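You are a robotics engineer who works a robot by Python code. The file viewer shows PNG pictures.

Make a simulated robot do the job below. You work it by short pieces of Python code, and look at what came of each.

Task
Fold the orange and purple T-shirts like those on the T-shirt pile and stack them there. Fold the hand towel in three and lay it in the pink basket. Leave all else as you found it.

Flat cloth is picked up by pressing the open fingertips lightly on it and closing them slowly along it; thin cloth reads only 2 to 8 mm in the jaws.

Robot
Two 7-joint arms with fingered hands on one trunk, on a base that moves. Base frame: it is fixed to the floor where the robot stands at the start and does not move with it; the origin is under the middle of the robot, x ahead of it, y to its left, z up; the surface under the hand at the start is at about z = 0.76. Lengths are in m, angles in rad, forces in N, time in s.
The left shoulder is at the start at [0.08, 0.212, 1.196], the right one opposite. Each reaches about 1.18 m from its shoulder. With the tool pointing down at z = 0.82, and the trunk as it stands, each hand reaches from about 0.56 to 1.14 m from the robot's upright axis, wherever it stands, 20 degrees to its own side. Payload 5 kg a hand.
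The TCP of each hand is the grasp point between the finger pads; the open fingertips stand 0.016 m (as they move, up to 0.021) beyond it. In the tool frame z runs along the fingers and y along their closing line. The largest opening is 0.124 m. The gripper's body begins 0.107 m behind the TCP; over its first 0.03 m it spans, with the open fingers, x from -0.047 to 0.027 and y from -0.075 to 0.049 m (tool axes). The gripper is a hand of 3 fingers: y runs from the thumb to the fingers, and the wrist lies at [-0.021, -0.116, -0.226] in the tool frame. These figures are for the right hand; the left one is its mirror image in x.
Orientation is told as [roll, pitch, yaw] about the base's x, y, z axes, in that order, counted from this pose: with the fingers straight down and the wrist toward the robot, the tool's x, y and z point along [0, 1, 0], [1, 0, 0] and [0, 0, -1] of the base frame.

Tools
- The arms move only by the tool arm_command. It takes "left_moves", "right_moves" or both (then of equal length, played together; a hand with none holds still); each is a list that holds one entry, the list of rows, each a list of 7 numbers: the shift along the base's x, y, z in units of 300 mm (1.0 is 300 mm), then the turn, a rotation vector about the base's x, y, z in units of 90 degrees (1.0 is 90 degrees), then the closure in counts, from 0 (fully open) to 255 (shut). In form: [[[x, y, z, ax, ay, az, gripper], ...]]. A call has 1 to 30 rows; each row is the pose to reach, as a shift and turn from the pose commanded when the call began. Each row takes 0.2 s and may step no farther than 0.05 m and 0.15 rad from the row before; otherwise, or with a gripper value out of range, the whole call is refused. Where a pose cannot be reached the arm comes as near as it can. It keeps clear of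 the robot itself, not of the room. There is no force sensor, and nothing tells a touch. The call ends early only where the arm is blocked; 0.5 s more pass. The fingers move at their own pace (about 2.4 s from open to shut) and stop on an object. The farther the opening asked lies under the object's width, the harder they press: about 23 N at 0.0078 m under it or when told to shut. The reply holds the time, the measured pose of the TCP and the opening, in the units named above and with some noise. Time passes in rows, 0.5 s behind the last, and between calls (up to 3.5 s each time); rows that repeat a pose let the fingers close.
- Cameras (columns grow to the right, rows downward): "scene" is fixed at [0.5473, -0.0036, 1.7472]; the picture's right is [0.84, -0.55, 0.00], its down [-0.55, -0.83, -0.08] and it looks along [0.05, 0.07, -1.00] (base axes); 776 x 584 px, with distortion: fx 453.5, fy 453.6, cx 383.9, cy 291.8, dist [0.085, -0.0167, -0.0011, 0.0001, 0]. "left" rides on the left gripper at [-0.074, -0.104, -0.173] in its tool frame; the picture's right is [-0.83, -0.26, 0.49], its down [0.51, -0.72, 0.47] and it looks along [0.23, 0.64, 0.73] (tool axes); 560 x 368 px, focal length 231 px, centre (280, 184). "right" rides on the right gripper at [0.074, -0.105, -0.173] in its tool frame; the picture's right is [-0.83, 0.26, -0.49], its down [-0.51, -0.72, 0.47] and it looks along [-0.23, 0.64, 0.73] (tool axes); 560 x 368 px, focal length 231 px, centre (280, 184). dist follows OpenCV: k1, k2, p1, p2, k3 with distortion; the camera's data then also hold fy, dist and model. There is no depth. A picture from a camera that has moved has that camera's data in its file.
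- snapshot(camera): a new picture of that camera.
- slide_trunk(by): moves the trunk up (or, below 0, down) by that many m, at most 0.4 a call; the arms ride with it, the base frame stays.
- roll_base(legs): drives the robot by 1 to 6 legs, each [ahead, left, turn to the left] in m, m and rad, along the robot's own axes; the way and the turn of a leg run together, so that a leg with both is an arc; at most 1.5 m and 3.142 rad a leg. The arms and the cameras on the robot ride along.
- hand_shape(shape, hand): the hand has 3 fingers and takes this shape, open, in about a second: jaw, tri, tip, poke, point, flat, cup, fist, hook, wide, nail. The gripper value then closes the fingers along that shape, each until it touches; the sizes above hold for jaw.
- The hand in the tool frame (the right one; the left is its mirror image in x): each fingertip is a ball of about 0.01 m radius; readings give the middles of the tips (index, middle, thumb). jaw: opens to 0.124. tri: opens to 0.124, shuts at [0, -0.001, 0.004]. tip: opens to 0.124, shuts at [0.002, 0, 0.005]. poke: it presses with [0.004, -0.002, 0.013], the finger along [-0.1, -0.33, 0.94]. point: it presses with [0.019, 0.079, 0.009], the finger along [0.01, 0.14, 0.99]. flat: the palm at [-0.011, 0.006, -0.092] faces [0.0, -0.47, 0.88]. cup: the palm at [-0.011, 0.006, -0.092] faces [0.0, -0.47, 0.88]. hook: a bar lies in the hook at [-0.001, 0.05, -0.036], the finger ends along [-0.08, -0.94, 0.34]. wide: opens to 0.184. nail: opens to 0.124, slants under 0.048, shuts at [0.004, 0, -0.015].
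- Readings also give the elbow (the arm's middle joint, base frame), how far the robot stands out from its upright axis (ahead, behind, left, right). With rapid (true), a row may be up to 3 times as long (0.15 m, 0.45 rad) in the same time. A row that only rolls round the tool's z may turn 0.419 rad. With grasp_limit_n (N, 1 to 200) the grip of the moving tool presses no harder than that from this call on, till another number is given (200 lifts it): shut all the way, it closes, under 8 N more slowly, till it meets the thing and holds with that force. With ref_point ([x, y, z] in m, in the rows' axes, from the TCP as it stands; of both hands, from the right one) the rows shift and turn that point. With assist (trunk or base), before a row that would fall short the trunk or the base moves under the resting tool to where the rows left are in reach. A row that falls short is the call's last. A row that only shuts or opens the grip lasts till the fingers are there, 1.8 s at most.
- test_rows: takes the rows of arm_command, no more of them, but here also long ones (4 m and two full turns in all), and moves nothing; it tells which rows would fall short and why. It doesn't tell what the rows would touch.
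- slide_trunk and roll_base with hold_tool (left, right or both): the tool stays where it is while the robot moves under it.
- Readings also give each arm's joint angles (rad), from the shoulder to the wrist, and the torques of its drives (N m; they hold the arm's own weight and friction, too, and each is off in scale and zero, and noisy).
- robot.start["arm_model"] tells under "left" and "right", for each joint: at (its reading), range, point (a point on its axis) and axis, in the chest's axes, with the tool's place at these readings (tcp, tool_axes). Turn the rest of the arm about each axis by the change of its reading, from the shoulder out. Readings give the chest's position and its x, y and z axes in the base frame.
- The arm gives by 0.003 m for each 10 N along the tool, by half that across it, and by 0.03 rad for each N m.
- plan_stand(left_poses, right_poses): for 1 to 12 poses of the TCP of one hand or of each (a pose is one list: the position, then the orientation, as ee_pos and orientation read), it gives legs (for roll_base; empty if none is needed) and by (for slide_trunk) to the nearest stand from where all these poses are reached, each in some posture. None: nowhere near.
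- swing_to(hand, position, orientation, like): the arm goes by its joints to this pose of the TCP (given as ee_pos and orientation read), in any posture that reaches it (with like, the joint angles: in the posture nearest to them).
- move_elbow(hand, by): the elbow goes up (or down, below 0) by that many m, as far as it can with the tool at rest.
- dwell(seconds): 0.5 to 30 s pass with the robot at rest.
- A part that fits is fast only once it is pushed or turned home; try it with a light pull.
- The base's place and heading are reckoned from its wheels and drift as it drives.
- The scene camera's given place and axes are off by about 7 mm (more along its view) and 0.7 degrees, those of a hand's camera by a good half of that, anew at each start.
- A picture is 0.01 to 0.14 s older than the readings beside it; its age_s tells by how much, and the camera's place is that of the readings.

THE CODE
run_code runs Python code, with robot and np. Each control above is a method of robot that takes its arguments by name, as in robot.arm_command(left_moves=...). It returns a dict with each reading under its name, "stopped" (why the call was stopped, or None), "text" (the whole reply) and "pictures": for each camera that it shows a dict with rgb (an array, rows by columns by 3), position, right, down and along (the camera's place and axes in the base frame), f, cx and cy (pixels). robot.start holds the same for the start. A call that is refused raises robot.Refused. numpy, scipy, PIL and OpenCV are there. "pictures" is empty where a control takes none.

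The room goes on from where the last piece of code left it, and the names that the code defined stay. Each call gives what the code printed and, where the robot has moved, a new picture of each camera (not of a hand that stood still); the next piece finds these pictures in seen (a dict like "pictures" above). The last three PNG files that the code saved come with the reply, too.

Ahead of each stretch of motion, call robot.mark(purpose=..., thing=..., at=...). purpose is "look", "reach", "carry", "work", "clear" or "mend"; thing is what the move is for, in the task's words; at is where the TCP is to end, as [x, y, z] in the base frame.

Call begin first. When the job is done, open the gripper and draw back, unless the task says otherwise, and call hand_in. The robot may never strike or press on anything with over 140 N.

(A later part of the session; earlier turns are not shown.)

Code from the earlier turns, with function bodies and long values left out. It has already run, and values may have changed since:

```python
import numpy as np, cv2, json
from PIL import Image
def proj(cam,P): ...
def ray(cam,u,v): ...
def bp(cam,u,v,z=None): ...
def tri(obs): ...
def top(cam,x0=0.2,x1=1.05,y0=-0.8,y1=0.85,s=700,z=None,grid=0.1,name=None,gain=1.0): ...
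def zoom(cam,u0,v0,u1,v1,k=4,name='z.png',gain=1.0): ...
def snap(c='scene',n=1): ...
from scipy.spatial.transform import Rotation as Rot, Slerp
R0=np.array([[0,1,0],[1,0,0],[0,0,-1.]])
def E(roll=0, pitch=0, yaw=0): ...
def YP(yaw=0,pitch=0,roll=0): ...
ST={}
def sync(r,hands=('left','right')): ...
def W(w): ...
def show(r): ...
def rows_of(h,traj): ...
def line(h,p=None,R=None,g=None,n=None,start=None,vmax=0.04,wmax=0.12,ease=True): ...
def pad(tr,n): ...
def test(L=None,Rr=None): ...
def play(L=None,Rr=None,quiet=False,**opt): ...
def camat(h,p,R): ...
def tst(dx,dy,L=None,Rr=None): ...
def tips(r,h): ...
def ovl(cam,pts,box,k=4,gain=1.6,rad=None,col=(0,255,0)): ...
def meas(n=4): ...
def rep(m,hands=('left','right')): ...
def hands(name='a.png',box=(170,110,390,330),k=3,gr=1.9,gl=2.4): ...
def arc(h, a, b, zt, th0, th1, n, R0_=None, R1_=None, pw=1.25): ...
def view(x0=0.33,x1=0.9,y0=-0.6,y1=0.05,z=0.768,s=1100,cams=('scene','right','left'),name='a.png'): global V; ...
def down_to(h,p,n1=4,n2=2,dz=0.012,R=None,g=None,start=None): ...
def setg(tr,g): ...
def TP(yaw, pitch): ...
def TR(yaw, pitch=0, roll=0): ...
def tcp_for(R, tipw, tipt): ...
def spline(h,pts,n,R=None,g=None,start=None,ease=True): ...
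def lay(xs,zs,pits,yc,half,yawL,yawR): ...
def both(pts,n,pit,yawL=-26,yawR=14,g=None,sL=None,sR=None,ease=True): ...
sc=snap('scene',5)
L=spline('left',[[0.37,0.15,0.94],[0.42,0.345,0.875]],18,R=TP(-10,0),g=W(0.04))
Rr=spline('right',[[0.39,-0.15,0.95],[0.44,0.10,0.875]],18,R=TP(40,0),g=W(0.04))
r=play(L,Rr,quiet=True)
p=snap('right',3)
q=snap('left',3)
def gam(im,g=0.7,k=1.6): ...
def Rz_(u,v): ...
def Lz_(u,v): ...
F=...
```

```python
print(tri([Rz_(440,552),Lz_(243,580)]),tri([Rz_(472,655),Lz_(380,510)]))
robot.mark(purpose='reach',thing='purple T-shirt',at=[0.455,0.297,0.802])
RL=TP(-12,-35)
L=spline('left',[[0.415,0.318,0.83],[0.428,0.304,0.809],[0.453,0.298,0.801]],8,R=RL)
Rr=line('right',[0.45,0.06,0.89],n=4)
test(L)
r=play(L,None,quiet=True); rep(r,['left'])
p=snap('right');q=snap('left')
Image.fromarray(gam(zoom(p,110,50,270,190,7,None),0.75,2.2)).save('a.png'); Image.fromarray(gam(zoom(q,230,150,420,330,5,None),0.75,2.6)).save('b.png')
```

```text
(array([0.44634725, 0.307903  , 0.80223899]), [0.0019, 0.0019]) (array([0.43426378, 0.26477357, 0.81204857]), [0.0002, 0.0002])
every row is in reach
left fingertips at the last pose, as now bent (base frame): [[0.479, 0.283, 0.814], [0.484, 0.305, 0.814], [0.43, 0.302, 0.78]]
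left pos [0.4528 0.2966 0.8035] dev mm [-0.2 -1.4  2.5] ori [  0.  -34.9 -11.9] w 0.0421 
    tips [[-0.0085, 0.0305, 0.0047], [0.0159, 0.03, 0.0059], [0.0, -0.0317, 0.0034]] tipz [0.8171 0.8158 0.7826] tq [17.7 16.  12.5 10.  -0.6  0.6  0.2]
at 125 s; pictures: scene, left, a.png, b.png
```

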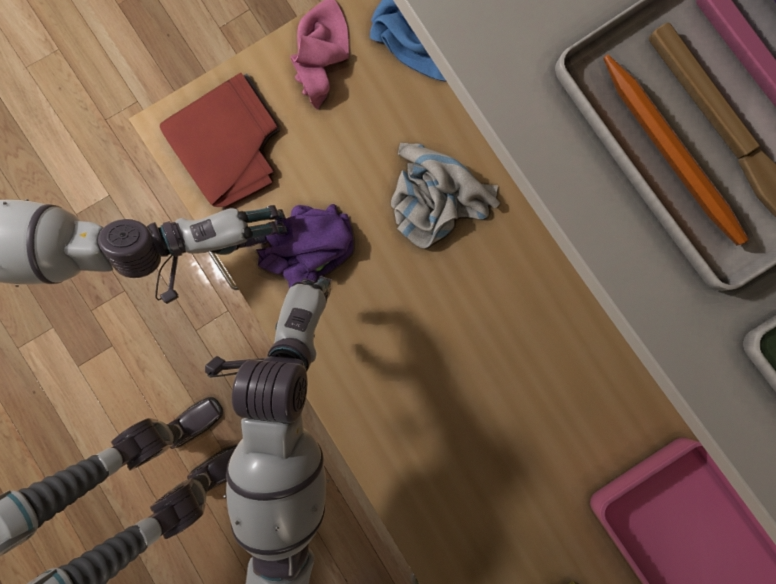

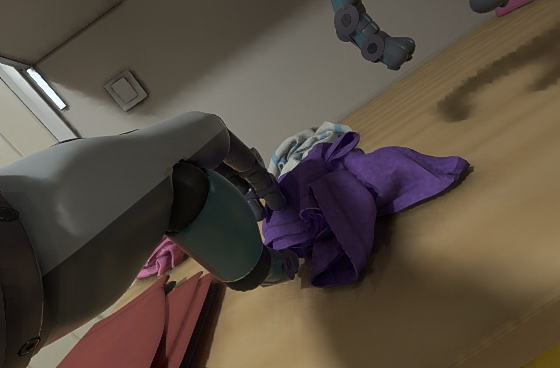

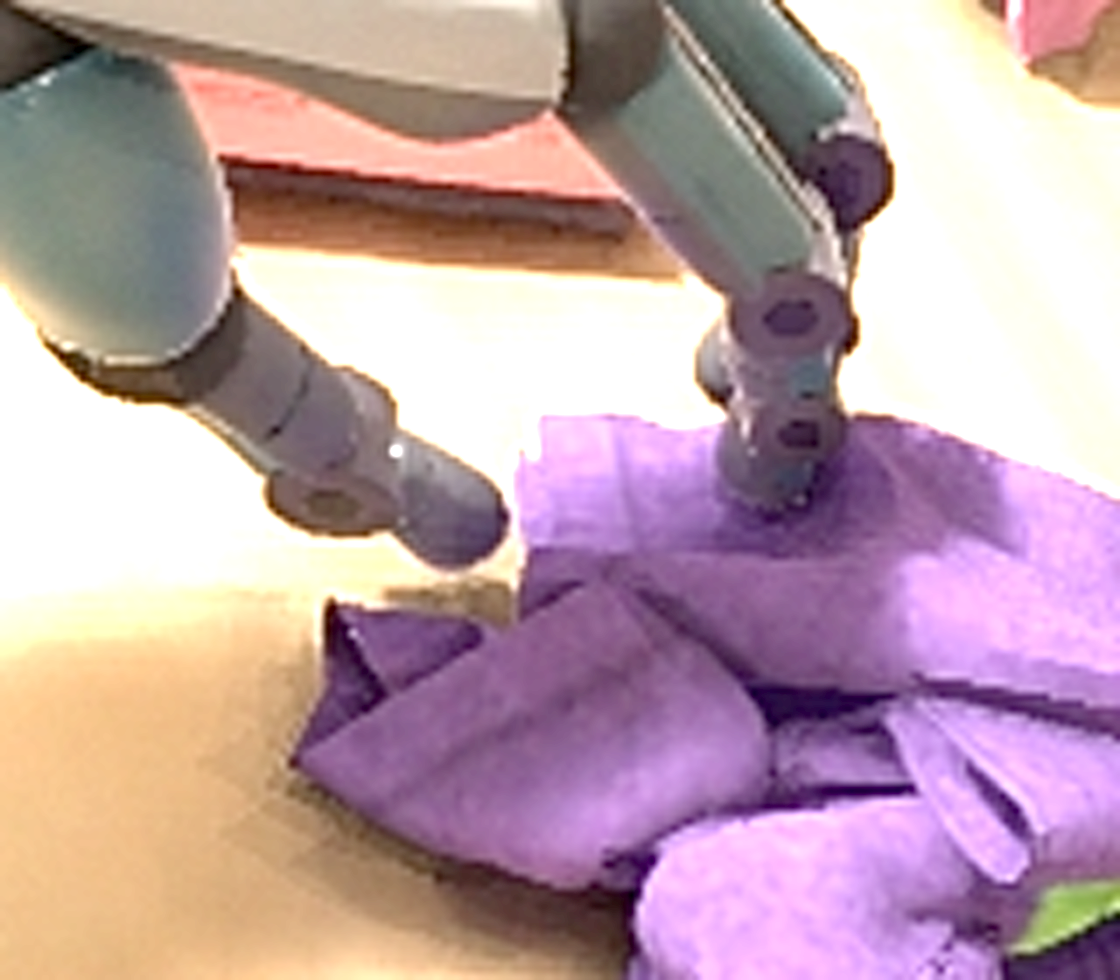

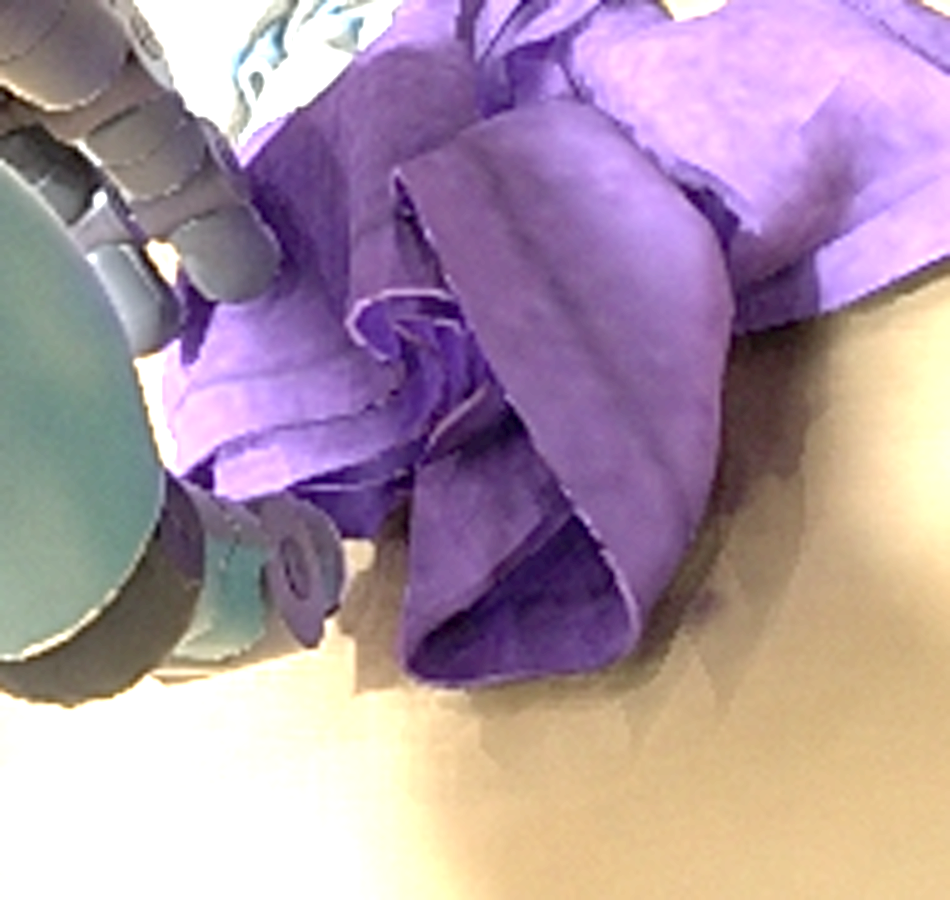

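```python
robot.mark(purpose='work',thing='purple T-shirt',at=[0.46,0.15,1.12])
L=line('left',[0.457,0.296,0.800],g=255,n=7,ease=False); L+=[L[-1]]*2
r=play(L,None,quiet=True,grasp_limit_n=14); rep(r,['left'])
L=spline('left',[[0.462,0.285,0.87],[0.47,0.22,1.0],[0.47,0.15,1.13]],12,R=TP(-35,-45))
Rr=spline('right',[[0.40,-0.04,0.92],[0.36,-0.14,0.98]],12,R=TP(45,-30))
r=play(L,Rr,quiet=True); rep(r)
```

```text
left pos [0.4568 0.2948 0.8005] dev mm [-0.2 -1.2  0.5] ori [  0.  -34.9 -11.9] w 0.0083 
    tips [[-0.0081, 0.0122, 0.0045], [0.0153, 0.0098, 0.0023], [-0.0013, -0.0076, 0.0014]] tipz [0.8038 0.8042 0.795 ] tq [19.1 16.9 11.8 10.5 -0.7  0.8  0.2]
left pos [0.4692 0.1483 1.1303] dev mm [-0.8 -1.7  0.3] ori [ -0.3 -44.8 -34.8] w 0.0046 
    tips [[-0.0088, 0.0107, 0.0047], [0.0155, 0.0066, 0.0022], [-0.0013, -0.0076, 0.0014]] tipz [1.1345 1.1333 1.124 ] tq [26.  10.5 15.2  3.1 -0.5  1.4  0.3]
right pos [ 0.3611 -0.1412  0.9795] dev mm [ 1.1 -1.2 -0.5] ori [ -0.2 -29.7  45.3] w 0.0421 
    tips [[0.0075, 0.03, 0.0062], [-0.0157, 0.0286, 0.0047], [0.001, -0.0309, 0.0027]] tipz [0.989  0.9896 0.9618] tq [23.6 19.2 13.8 10.6  0.2  1.7 -0. ]
at 131 s; pictures: scene, right, left
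```

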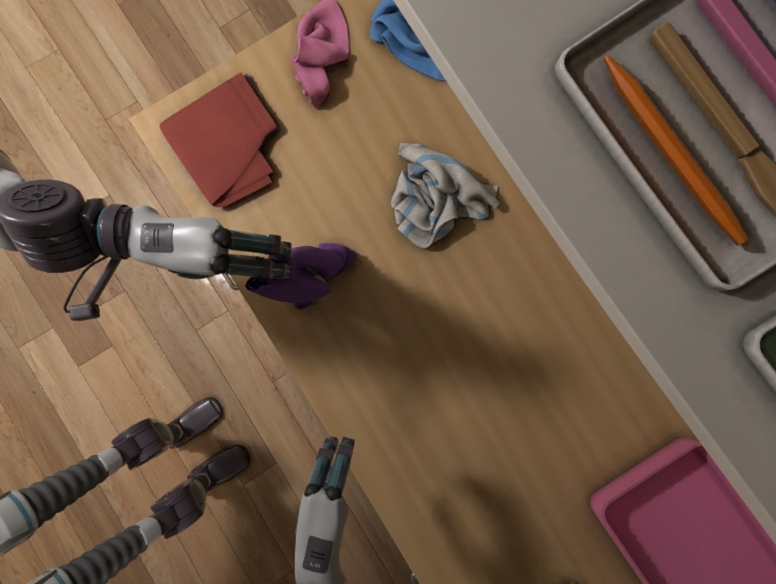

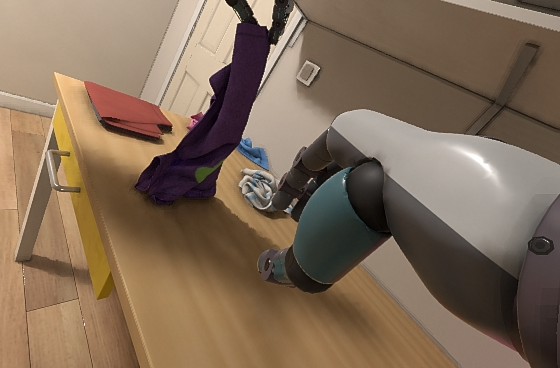

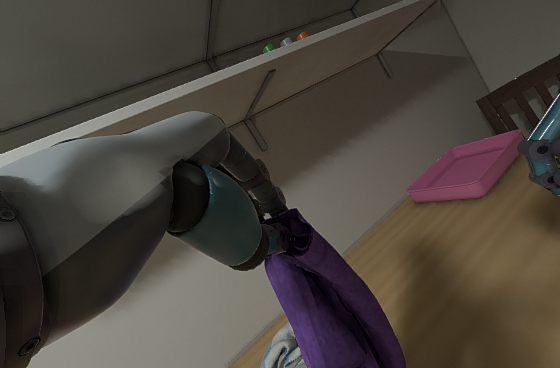

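```python
def upright(cam,target,f=600,W_=700,H_=900):
    a=np.array(target,float)-cam['position']; a/=np.linalg.norm(a)
    rt=np.cross(a,[0,0,1]); rt/=np.linalg.norm(rt); dn=np.cross(a,rt)
    v=dict(position=cam['position'],along=a,right=rt,down=dn,f=f,cx=W_/2,cy=H_/2)
    U,Vv=np.meshgrid(np.arange(W_),np.arange(H_))
    D=a+((U-W_/2)/f)[...,None]*rt+((Vv-H_/2)/f)[...,None]*dn
    uv=np.nan_to_num(proj(cam,cam['position']+D),nan=-10).astype(np.float32)
    v['rgb']=cv2.remap(np.ascontiguousarray(cam['rgb']),uv[...,0],uv[...,1],cv2.INTER_CUBIC)
    return v
L=spline('left',[[0.47,0.11,1.22],[0.47,0.06,1.32]],8,R=TP(-40,-55))
Rr=spline('right',[[0.36,-0.17,1.04],[0.37,-0.19,1.10]],8,R=TP(35,-45))
r=play(L,Rr,quiet=True); rep(r)
p=snap('right',3); u=upright(p,[0.47,0.06,1.06],f=750,W_=700,H_=1100); Image.fromarray(gam(u['rgb'],0.7,2.6)).save('a.png')
q=snap('left',3); Image.fromarray(gam(zoom(q,220,180,420,368,5,None),0.7,2.8)).save('b.png')
```

```text
left pos [0.4705 0.0604 1.3225] dev mm [0.5 0.4 2.5] ori [  0.2 -55.1 -40.1] w 0.0046 
    tips [[-0.0088, 0.0107, 0.0047], [0.0155, 0.0066, 0.0022], [-0.0013, -0.0076, 0.0014]] tipz [1.3286 1.3267 1.3155] tq [31.1  5.3 14.6  1.  -0.7  1.5  0.3]
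right pos [ 0.3702 -0.1885  1.0989] dev mm [ 0.2  1.5 -1.1] ori [  0.1 -44.9  35. ] w 0.0421 
    tips [[0.0075, 0.03, 0.0062], [-0.0157, 0.0286, 0.0047], [0.001, -0.0309, 0.0027]] tipz [1.1157 1.1158 1.0752] tq [19.2 21.8 13.8  9.8 -0.2  1.9 -0.1]
at 136 s; pictures: scene, right, left, a.png, b.png
```

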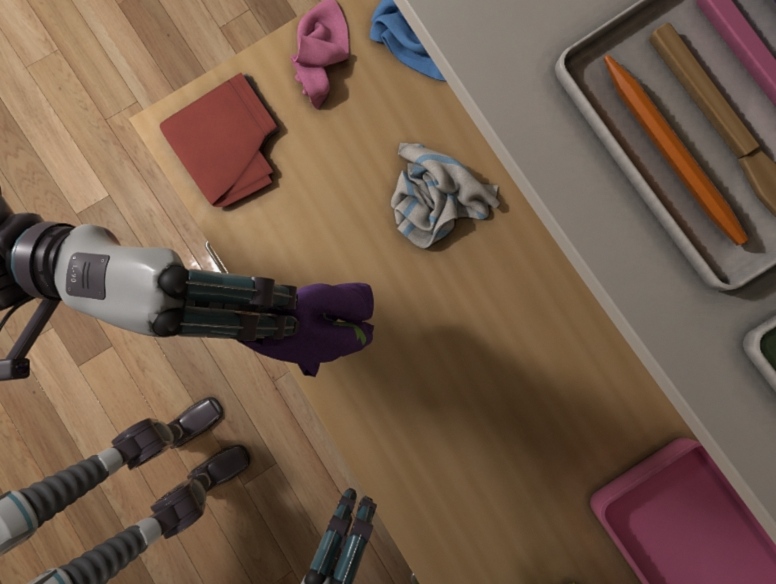

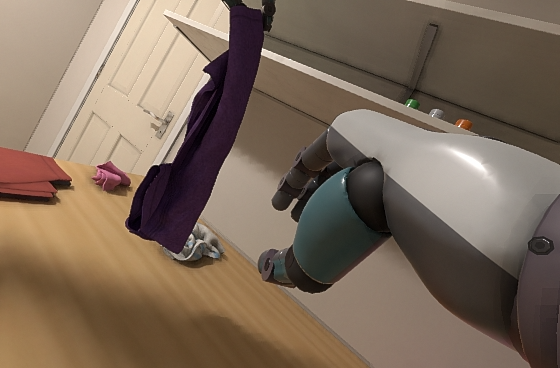

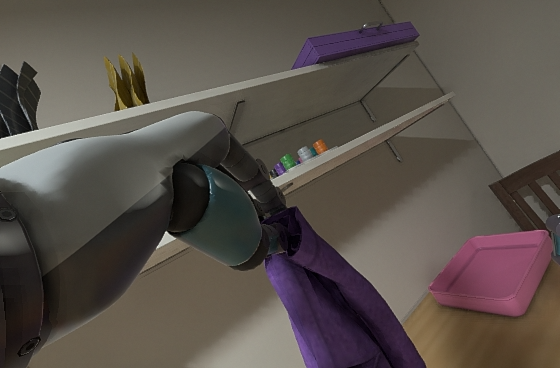

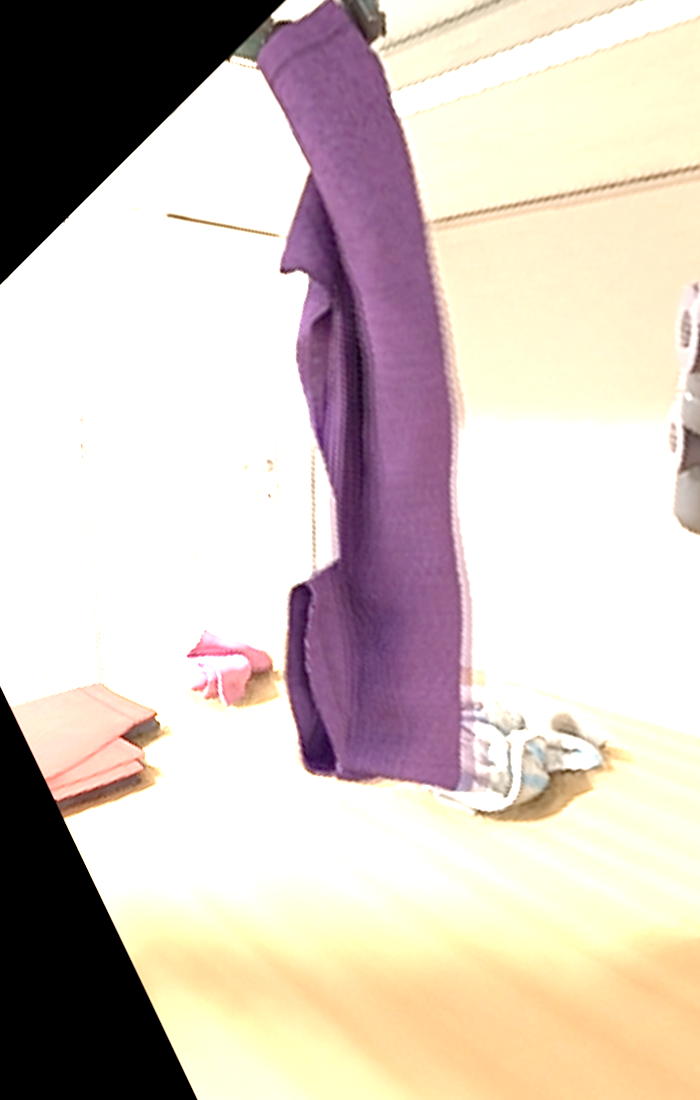

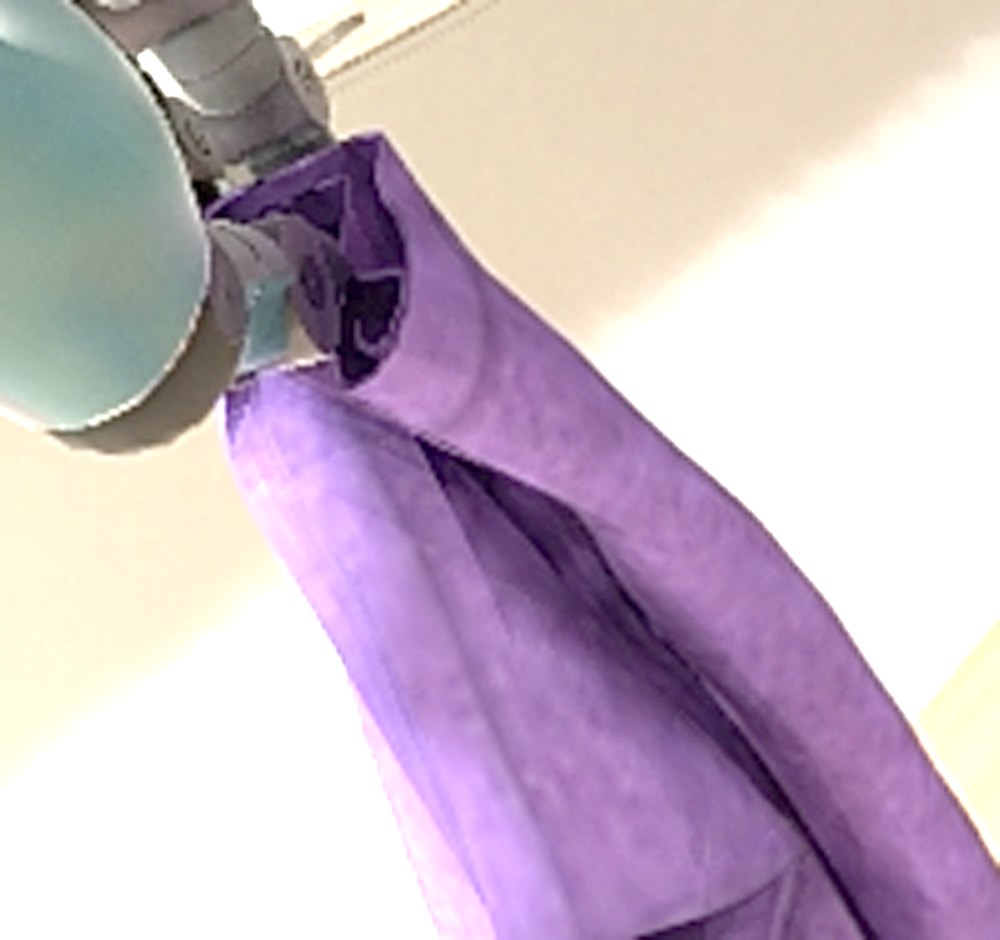

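```python
p=snap('right',1); q=snap('left',1); s_=snap('scene',1)
u=upright(p,[0.47,0.06,1.10],f=900,W_=600,H_=1100); 
u2=upright(q,[0.47,0.06,1.24],f=700,W_=700,H_=1100)
Image.fromarray(np.hstack([gam(u['rgb'],0.7,2.6),gam(u2['rgb'],0.7,2.8)])).save('a.png')
Image.fromarray(gam(zoom(s_,230,260,400,390,6,None),0.7,2.4)).save('b.png')
```

```text
at 138 s; pictures: a.png, b.png
```

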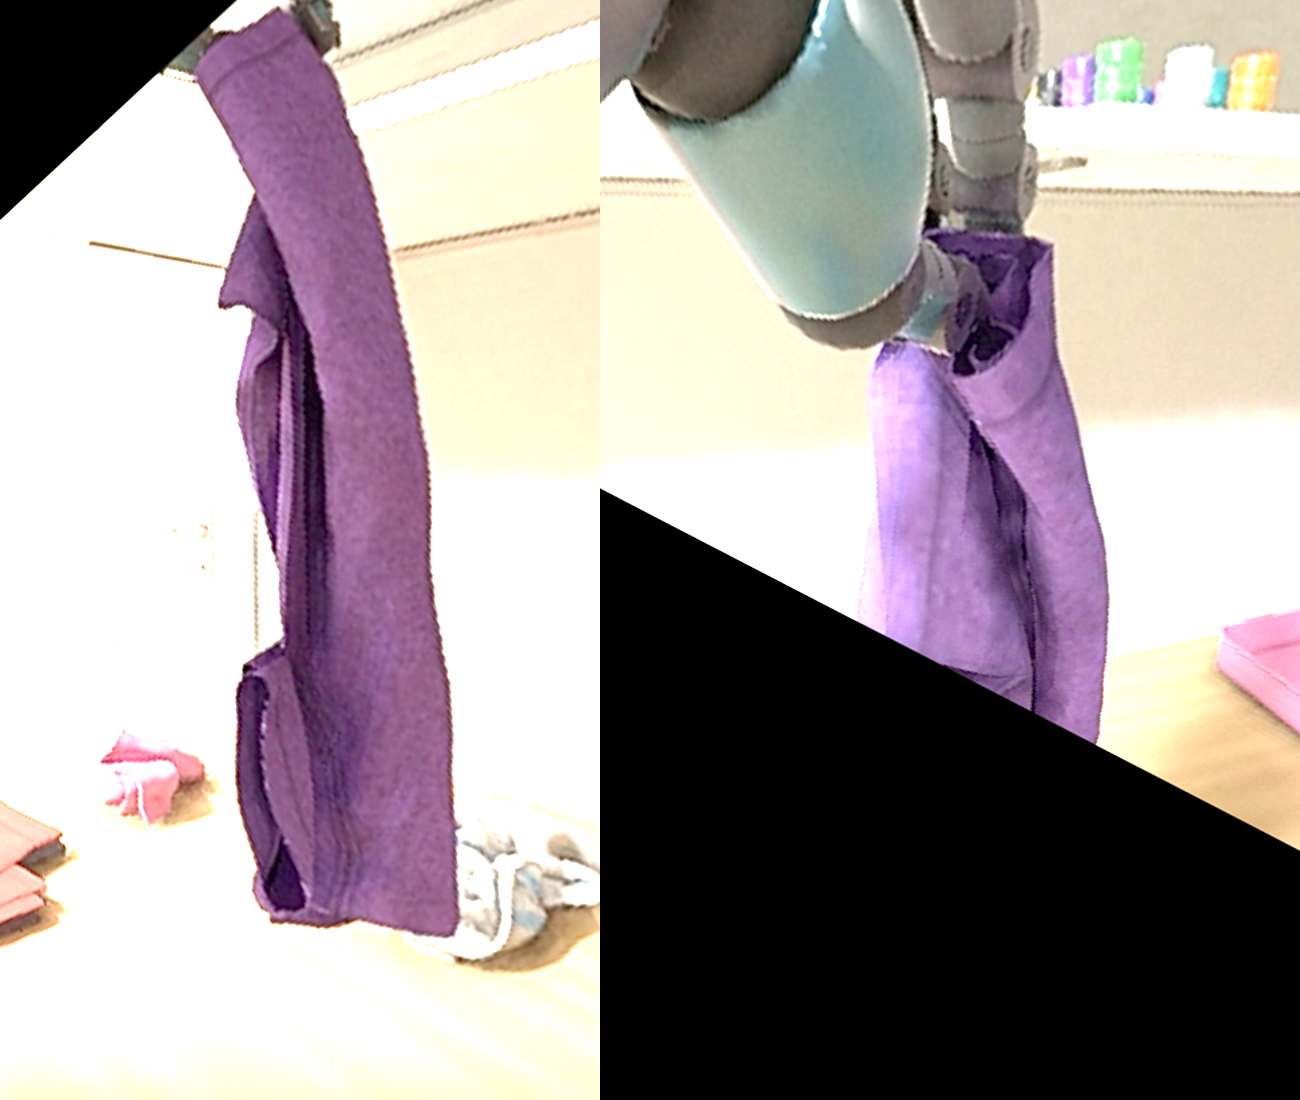

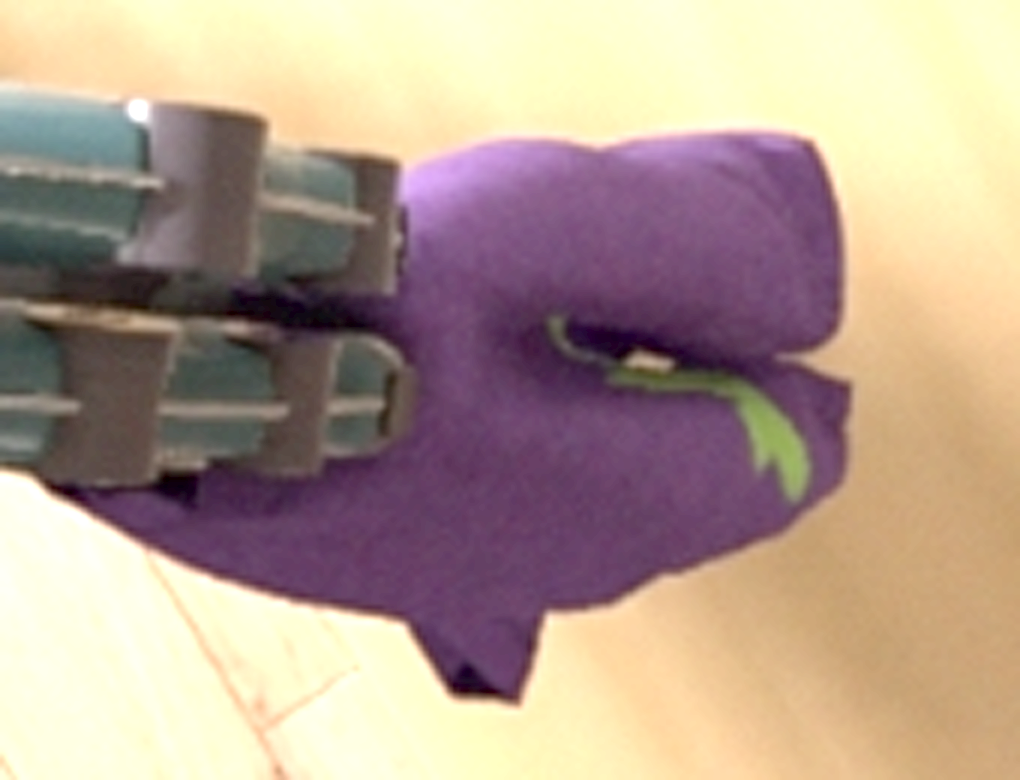

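```python
robot.mark(purpose='reach',thing='purple T-shirt',at=[0.42,-0.06,1.28])
Rr=spline('right',[[0.39,-0.13,1.20],[0.41,-0.075,1.275]],9,R=TP(40,-50),g=W(0.04))
test(None,Rr)
r=play(None,Rr,quiet=True); rep(r); show(r)
p=snap('right',2); q=snap('left',2)
u=upright(p,[0.46,0.06,1.24],f=900,W_=700,H_=1100); 
Image.fromarray(gam(u['rgb'],0.7,2.6)).save('a.png')
Image.fromarray(gam(zoom(q,250,195,330,290,11,None),0.6,2.8)).save('b.png')
```

```text
every row is in reach
right fingertips at the last pose, as now bent (base frame): [[0.424, -0.054, 1.294], [0.439, -0.073, 1.293], [0.398, -0.086, 1.249]]
left pos [0.4705 0.0601 1.3224] dev mm [0.5 0.1 2.4] ori [  0.2 -55.2 -40.1] w 0.0046 
    tips [[-0.0088, 0.0107, 0.0047], [0.0155, 0.0066, 0.0022], [-0.0013, -0.0076, 0.0014]] tipz [1.3285 1.3266 1.3154] tq [31.3  5.6 14.4  0.2 -0.8  1.4  0.3]
right pos [ 0.4112 -0.0758  1.2744] dev mm [ 1.2 -0.8 -0.6] ori [  0.1 -49.9  40.1] w 0.0421 
    tips [[0.0075, 0.03, 0.0062], [-0.0157, 0.0286, 0.0047], [0.001, -0.0309, 0.0027]] tipz [1.2934 1.2932 1.249 ] tq [31.7 10.9 11.8  5.2 -0.2  1.7  0. ]
t 140.4 stopped None
  left [0.4705 0.0601 1.3224] [  0.2 -55.2 -40.1] w 0.0046 cmd [0.47 0.06 1.32] q [1.491, 1.019, -0.908, 2.217, 0.572, -0.524, 0.887] elb [0.0783, 0.5941, 1.2015]
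  right [ 0.4112 -0.0758  1.2744] [  0.1 -49.9  40.1] w 0.0421 cmd [ 0.41  -0.075  1.275] q [1.012, 0.705, -0.344, 2.351, 0.813, -0.92, 0.372] elb [0.0672, -0.5196, 1.0274]
at 141 s; pictures: scene, right, a.png, b.png
```

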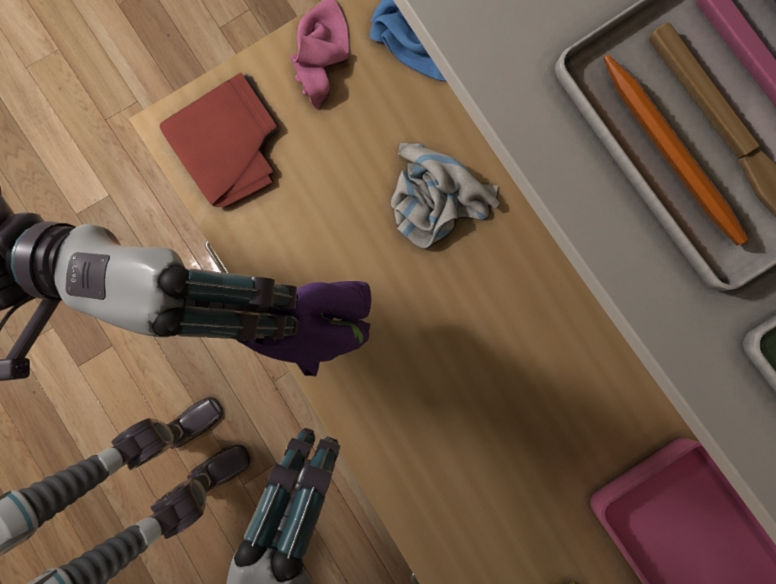

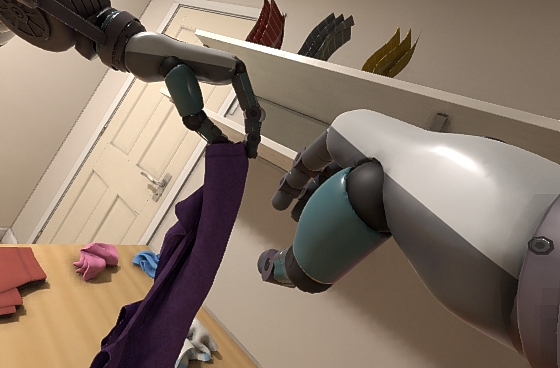

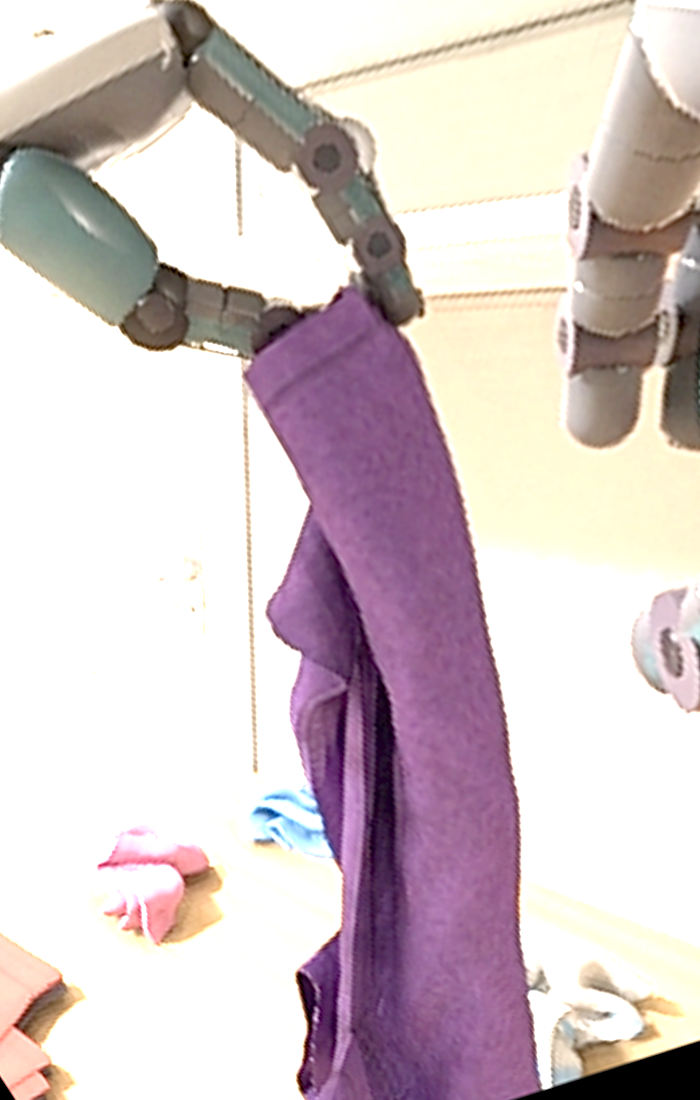

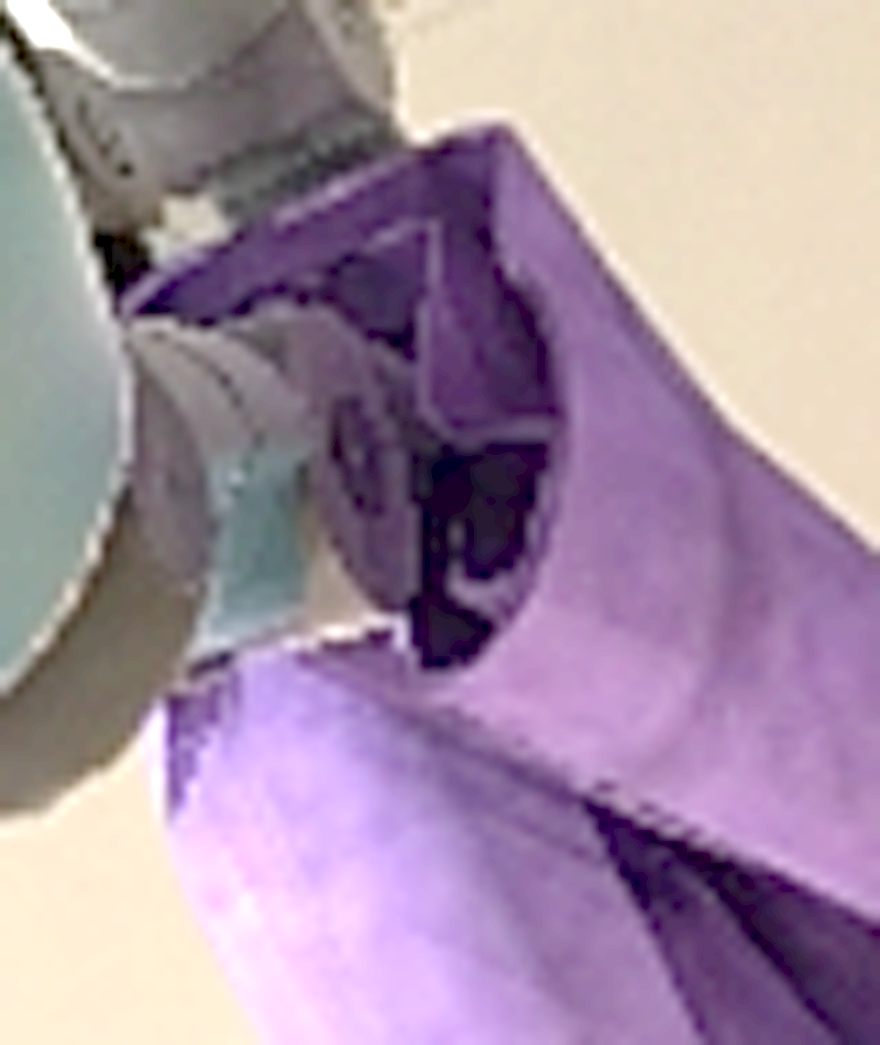

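```python
def Lq(u_,v_): return (q,250+(u_+.5)/11-.5,195+(v_+.5)/11-.5)
print('lobe far corner',tri([(u,347,289),Lq(500,128)]))
print('near fold top',tri([(u,248,368),Lq(480,660)]))
print('near fold top b',tri([(u,248,368),Lq(540,560)]))
print('stitch at fold',tri([(u,265,400),Lq(620,790)]))
print('fold low',tri([(u,312,505),Lq(870,915)]))
print('left tips',tips(r,'left'),'cam L',q['position'],'cam R',p['position'])
```

```text
lobe far corner (array([0.44007903, 0.04459617, 1.33238374]), [0.0021, 0.0021])
near fold top (array([0.42315023, 0.07330792, 1.3057914 ]), [0.0003, 0.0003])
near fold top b (array([0.41873836, 0.06829504, 1.30764303]), [0.0022, 0.0022])
stitch at fold (array([0.42554616, 0.06832564, 1.29445334]), [0.0006, 0.0006])
fold low (array([0.43448433, 0.05289937, 1.26708235]), [0.007, 0.007])
left tips [[0.47248953 0.04694327 1.32847966]
 [0.48471601 0.06840298 1.32659708]
 [0.46722894 0.06116281 1.31535865]] cam L [0.2671 0.1325 1.3351] cam R [ 0.2104 -0.1473  1.3044]
at 141 s; pictures: none, as the robot has not moved
```

```python
def RZY(z,y):
    z=np.array(z,float); z/=np.linalg.norm(z); y=np.array(y,float); y-=z*(y@z); y/=np.linalg.norm(y)
    return Rot.from_matrix(np.column_stack([np.cross(y,z),y,z])@R0.T)
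RR=RZY([0.55,0.8,-0.3],[0.82,-0.57,0])
print(np.degrees((RR*ST['right']['R'].inv()).magnitude()))
Rr=spline('right',[[0.405,-0.03,1.29],[0.428,0.010,1.290]],14,R=RR,g=W(0.07))
test(None,Rr)
r=play(None,Rr,quiet=True); show(r)
p=snap('right'); q=snap('left')
T=np.array([0.455,0.052,1.28])
Image.fromarray(np.hstack([gam(ovl(p,[T],(170,110,350,330),4,1.0),0.7,2.4),gam(ovl(q,[T],(230,148,450,368),4,1.0),0.7,2.6)])).save('a.png')
```

```text
85.90657341848518
every row is in reach
right fingertips at the last pose, as now bent (base frame): [[0.458, -0.001, 1.296], [0.453, -0.006, 1.273], [0.405, 0.03, 1.289]]
t 144.0 stopped None
  left [0.4705 0.0607 1.3225] [  0.2 -55.2 -40.1] w 0.0046 cmd [0.47 0.06 1.32] q [1.489, 1.019, -0.909, 2.217, 0.572, -0.522, 0.887] elb [0.0793, 0.5948, 1.2041]
  right [0.4292 0.0104 1.2896] [ 72.9   0.  -34.3] w 0.0677 cmd [0.428 0.01  1.29 ] q [1.018, 0.206, -0.435, 2.381, 0.154, -1.557, 1.775] elb [0.1237, -0.3035, 0.9475]
at 144 s; pictures: scene, right, a.png
```

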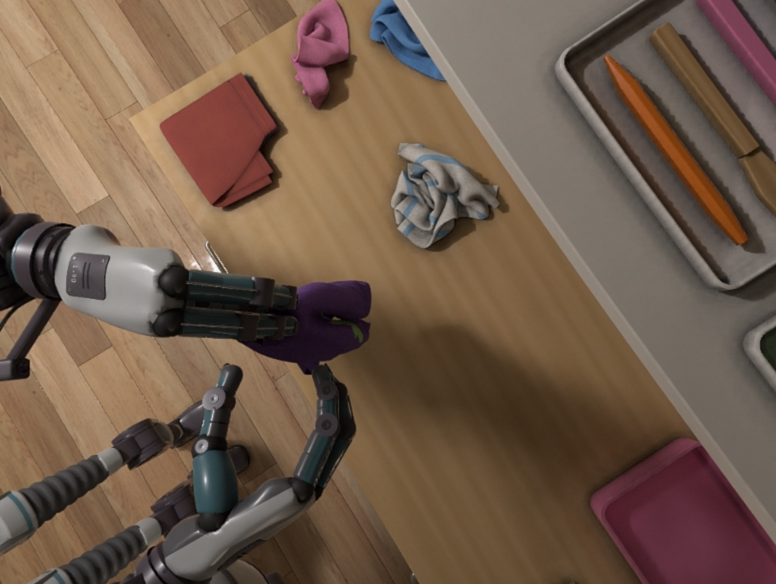

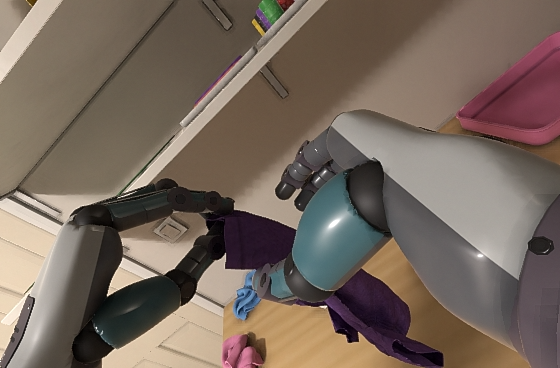

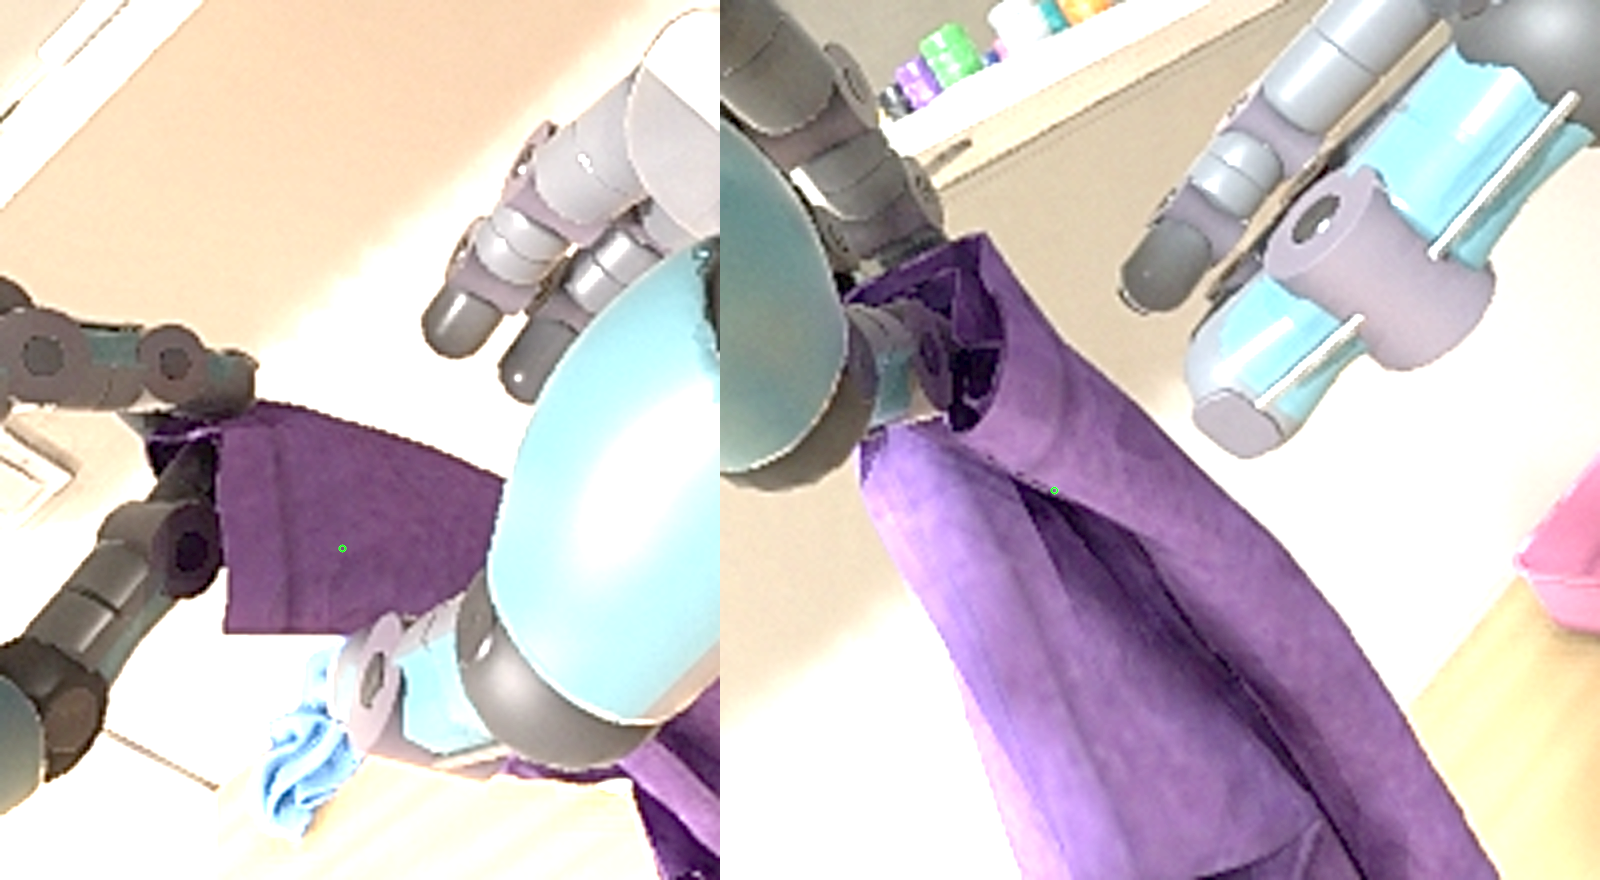

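```python
def Rv(u_,v_): return (p,170+(u_+.5)/4-.5,110+(v_+.5)/4-.5)
def Lv(u_,v_): return (q,230+(u_-720+.5)/4-.5,148+(v_+.5)/4-.5)
for a,b in [((228,632),(972,428)),((228,632),(955,430)),((288,630),(1022,468)),((218,428),(985,235))]:
    P,e=tri([Rv(*a),Lv(*b)]); print(P.round(4),e)
RR=RZY([0.86,0.5,0.1],[0.5,-0.86,0])
def pts_of(h,p_,R):
    M=R.as_matrix()@R0; s=1 if h=='right' else -1
    return {k:np.array(p_)+M@(np.array(v)*[s,1,1]) for k,v in dict(cam=[0.074,-0.105,-0.173],wrist=[-0.021,-0.116,-0.226],thumbbase=[0,-0.065,-0.09],thumbmid=[0,-0.05,-0.04],palm=[-0.01,-0.01,-0.12],knuckle=[0,0.04,-0.09]).items()}
def clearance(pl,Rl,pr,Rr_,n=4):
    a=pts_of('left',pl,Rl); b=pts_of('right',pr,Rr_)
    print(sorted([(round(float(np.linalg.norm(a[i]-b[j])),3),i,j) for i in a for j in b])[:n])
clearance(ST['left']['p'],ST['left']['R'],[0.449,0.056,1.283],RR)
Rr=spline('right',[[0.415,0.025,1.278],[0.422,0.043,1.279]],8,R=RR,g=W(0.035))
test(None,Rr+[(np.array([0.449,0.056,1.283]),RR,100)])
```

```text
[0.4265 0.0711 1.304 ] [0.0017, 0.0017]
[0.4285 0.0728 1.304 ] [0.0029, 0.0029]
[0.4301 0.0647 1.2917] [0.0023, 0.0023]
[0.4449 0.0408 1.3339] [0.0001, 0.0001]
[(0.045, 'thumbmid', 'thumbmid'), (0.065, 'thumbbase', 'thumbmid'), (0.081, 'cam', 'cam'), (0.091, 'thumbbase', 'thumbbase')]
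every row is in reach
right fingertips at the last pose, as now bent (base frame): [[0.476, 0.02, 1.292], [0.478, 0.021, 1.267], [0.43, 0.097, 1.283]]
at 145 s; pictures: scene
```

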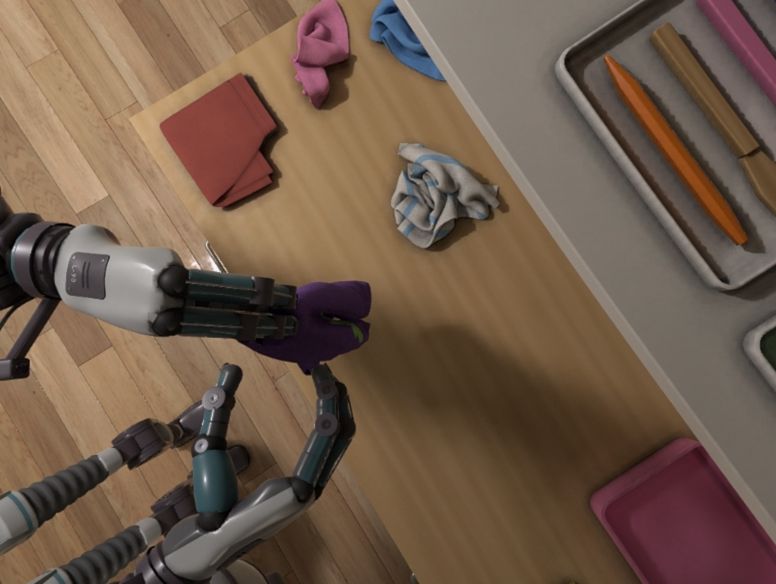

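```python
Rr=spline('right',[[0.411,0.028,1.281],[0.416,0.043,1.279]],7,R=RR,g=W(0.036))
Rr+=line('right',[0.441,0.057,1.282],n=4,start=Rr[-1])
r=play(None,Rr,quiet=True); rep(r,['right'])
p=snap('right'); q=snap('left')
Image.fromarray(np.hstack([gam(ovl(p,[],(190,130,370,350),4,1.0),0.7,2.4),gam(ovl(q,[],(230,148,450,368),4,1.0),0.7,2.6)])).save('a.png')
```

```text
right pos [0.4426 0.0571 1.2807] dev mm [ 1.6  0.1 -1.3] ori [ 95.6   0.2 -59.7] w 0.0362 
    tips [[0.009, 0.0275, 0.0055], [-0.0149, 0.027, 0.0049], [0.0001, -0.0282, 0.0036]] tipz [1.2901 1.2662 1.2813] tq [34.3 -7.1  9.3 10.  -1.2  1.4 -0.4]
at 147 s; pictures: scene, right, a.png
```

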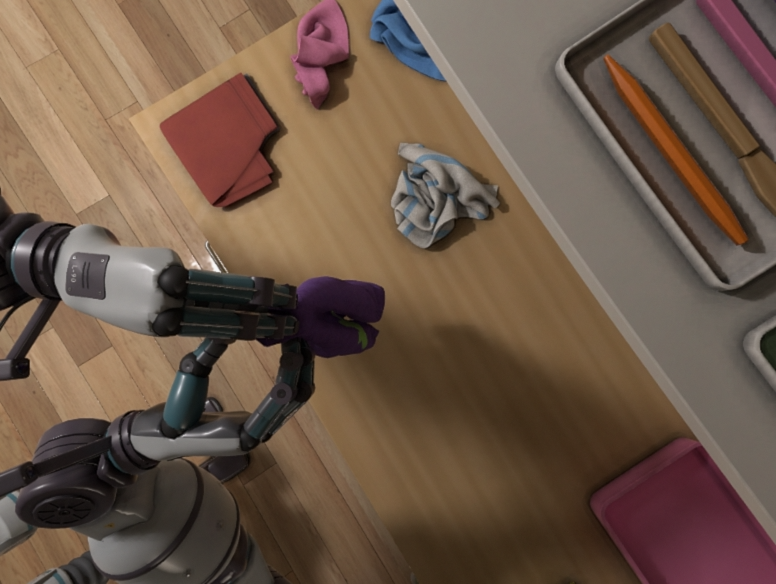

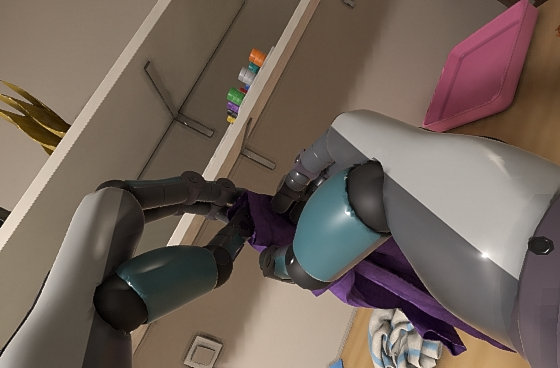

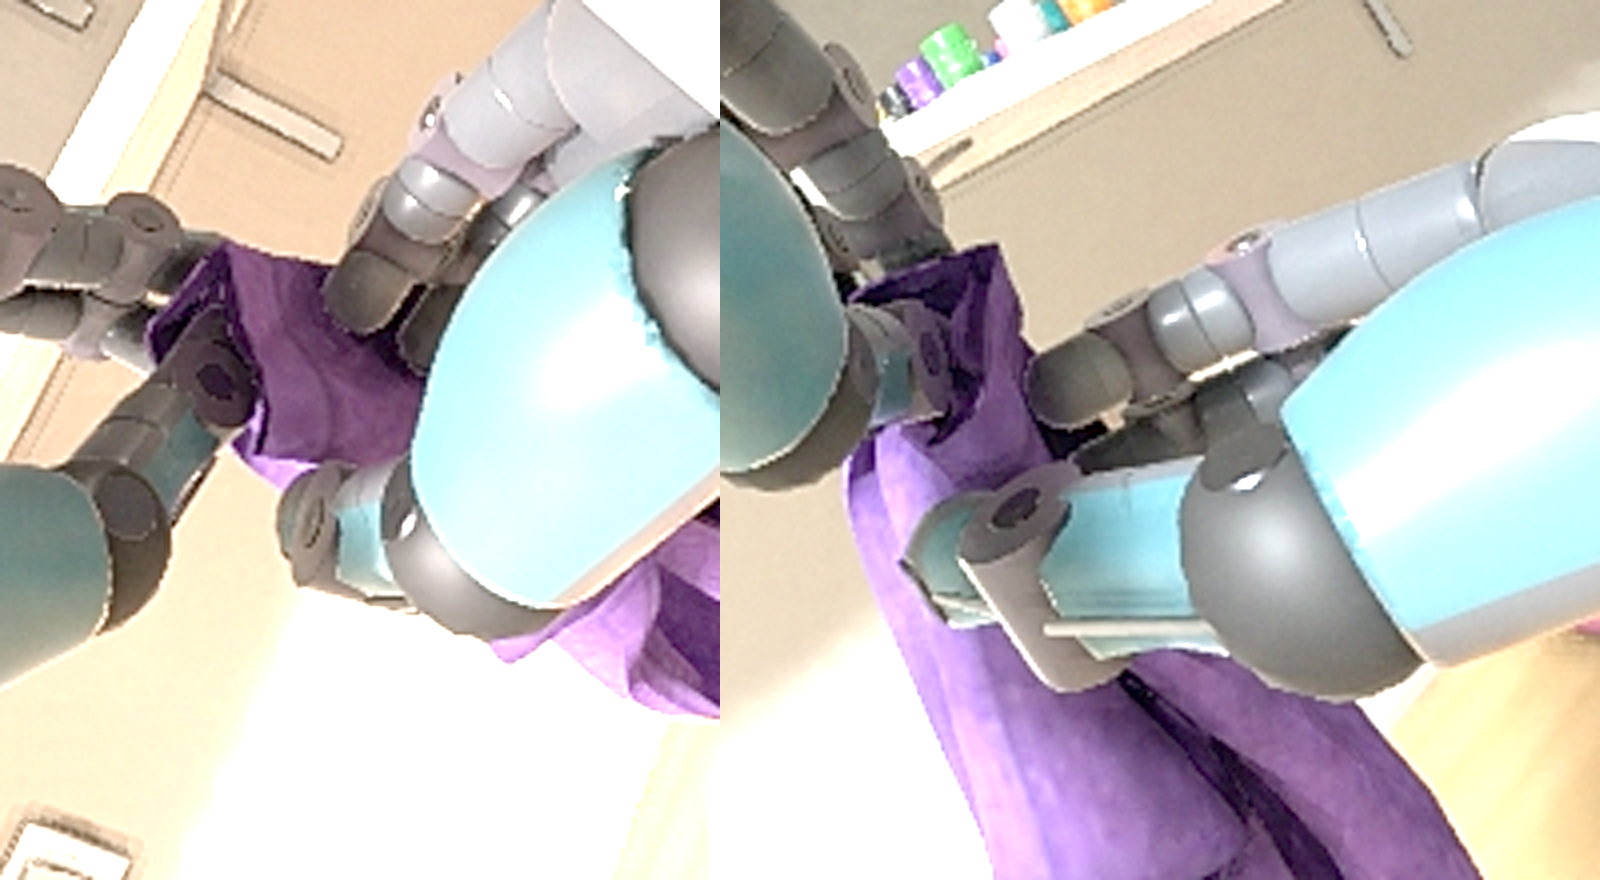

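```python
print(tri([(p,190+268/4,130+455/4),(q,230+(935-720)/4,148+445/4)]), tips(r,'right'))
Rr=line('right',[0.448,0.066,1.284],n=2)
Rr+=line('right',[0.449,0.066,1.284],g=255,n=6,start=Rr[-1],ease=False); Rr+=[Rr[-1]]*2
r=play(None,Rr,quiet=True,grasp_limit_n=14); rep(r,['right'])
p=snap('right'); q=snap('left')
Image.fromarray(np.hstack([gam(ovl(p,[],(190,130,370,350),4,1.0),0.7,2.4),gam(ovl(q,[],(230,148,450,368),4,1.0),0.7,2.6)])).save('a.png')
```

```text
(array([0.43906923, 0.07550067, 1.30113093]), [0.0031, 0.0031]) [[0.46046485 0.03564447 1.29008122]
 [0.46165158 0.03702744 1.266238  ]
 [0.43145952 0.08324927 1.28126171]]
right pos [0.4505 0.0657 1.2833] dev mm [ 1.5 -0.3 -0.7] ori [ 95.6   0.3 -59.8] w 0.0110 
    tips [[0.0081, 0.0144, 0.0044], [-0.0155, 0.0121, 0.0032], [0.001, -0.008, 0.0014]] tipz [1.2917 1.2681 1.2845] tq [35.  -9.   8.5 10.7 -1.   2.  -0.4]
at 155 s; pictures: scene, right, a.png
```

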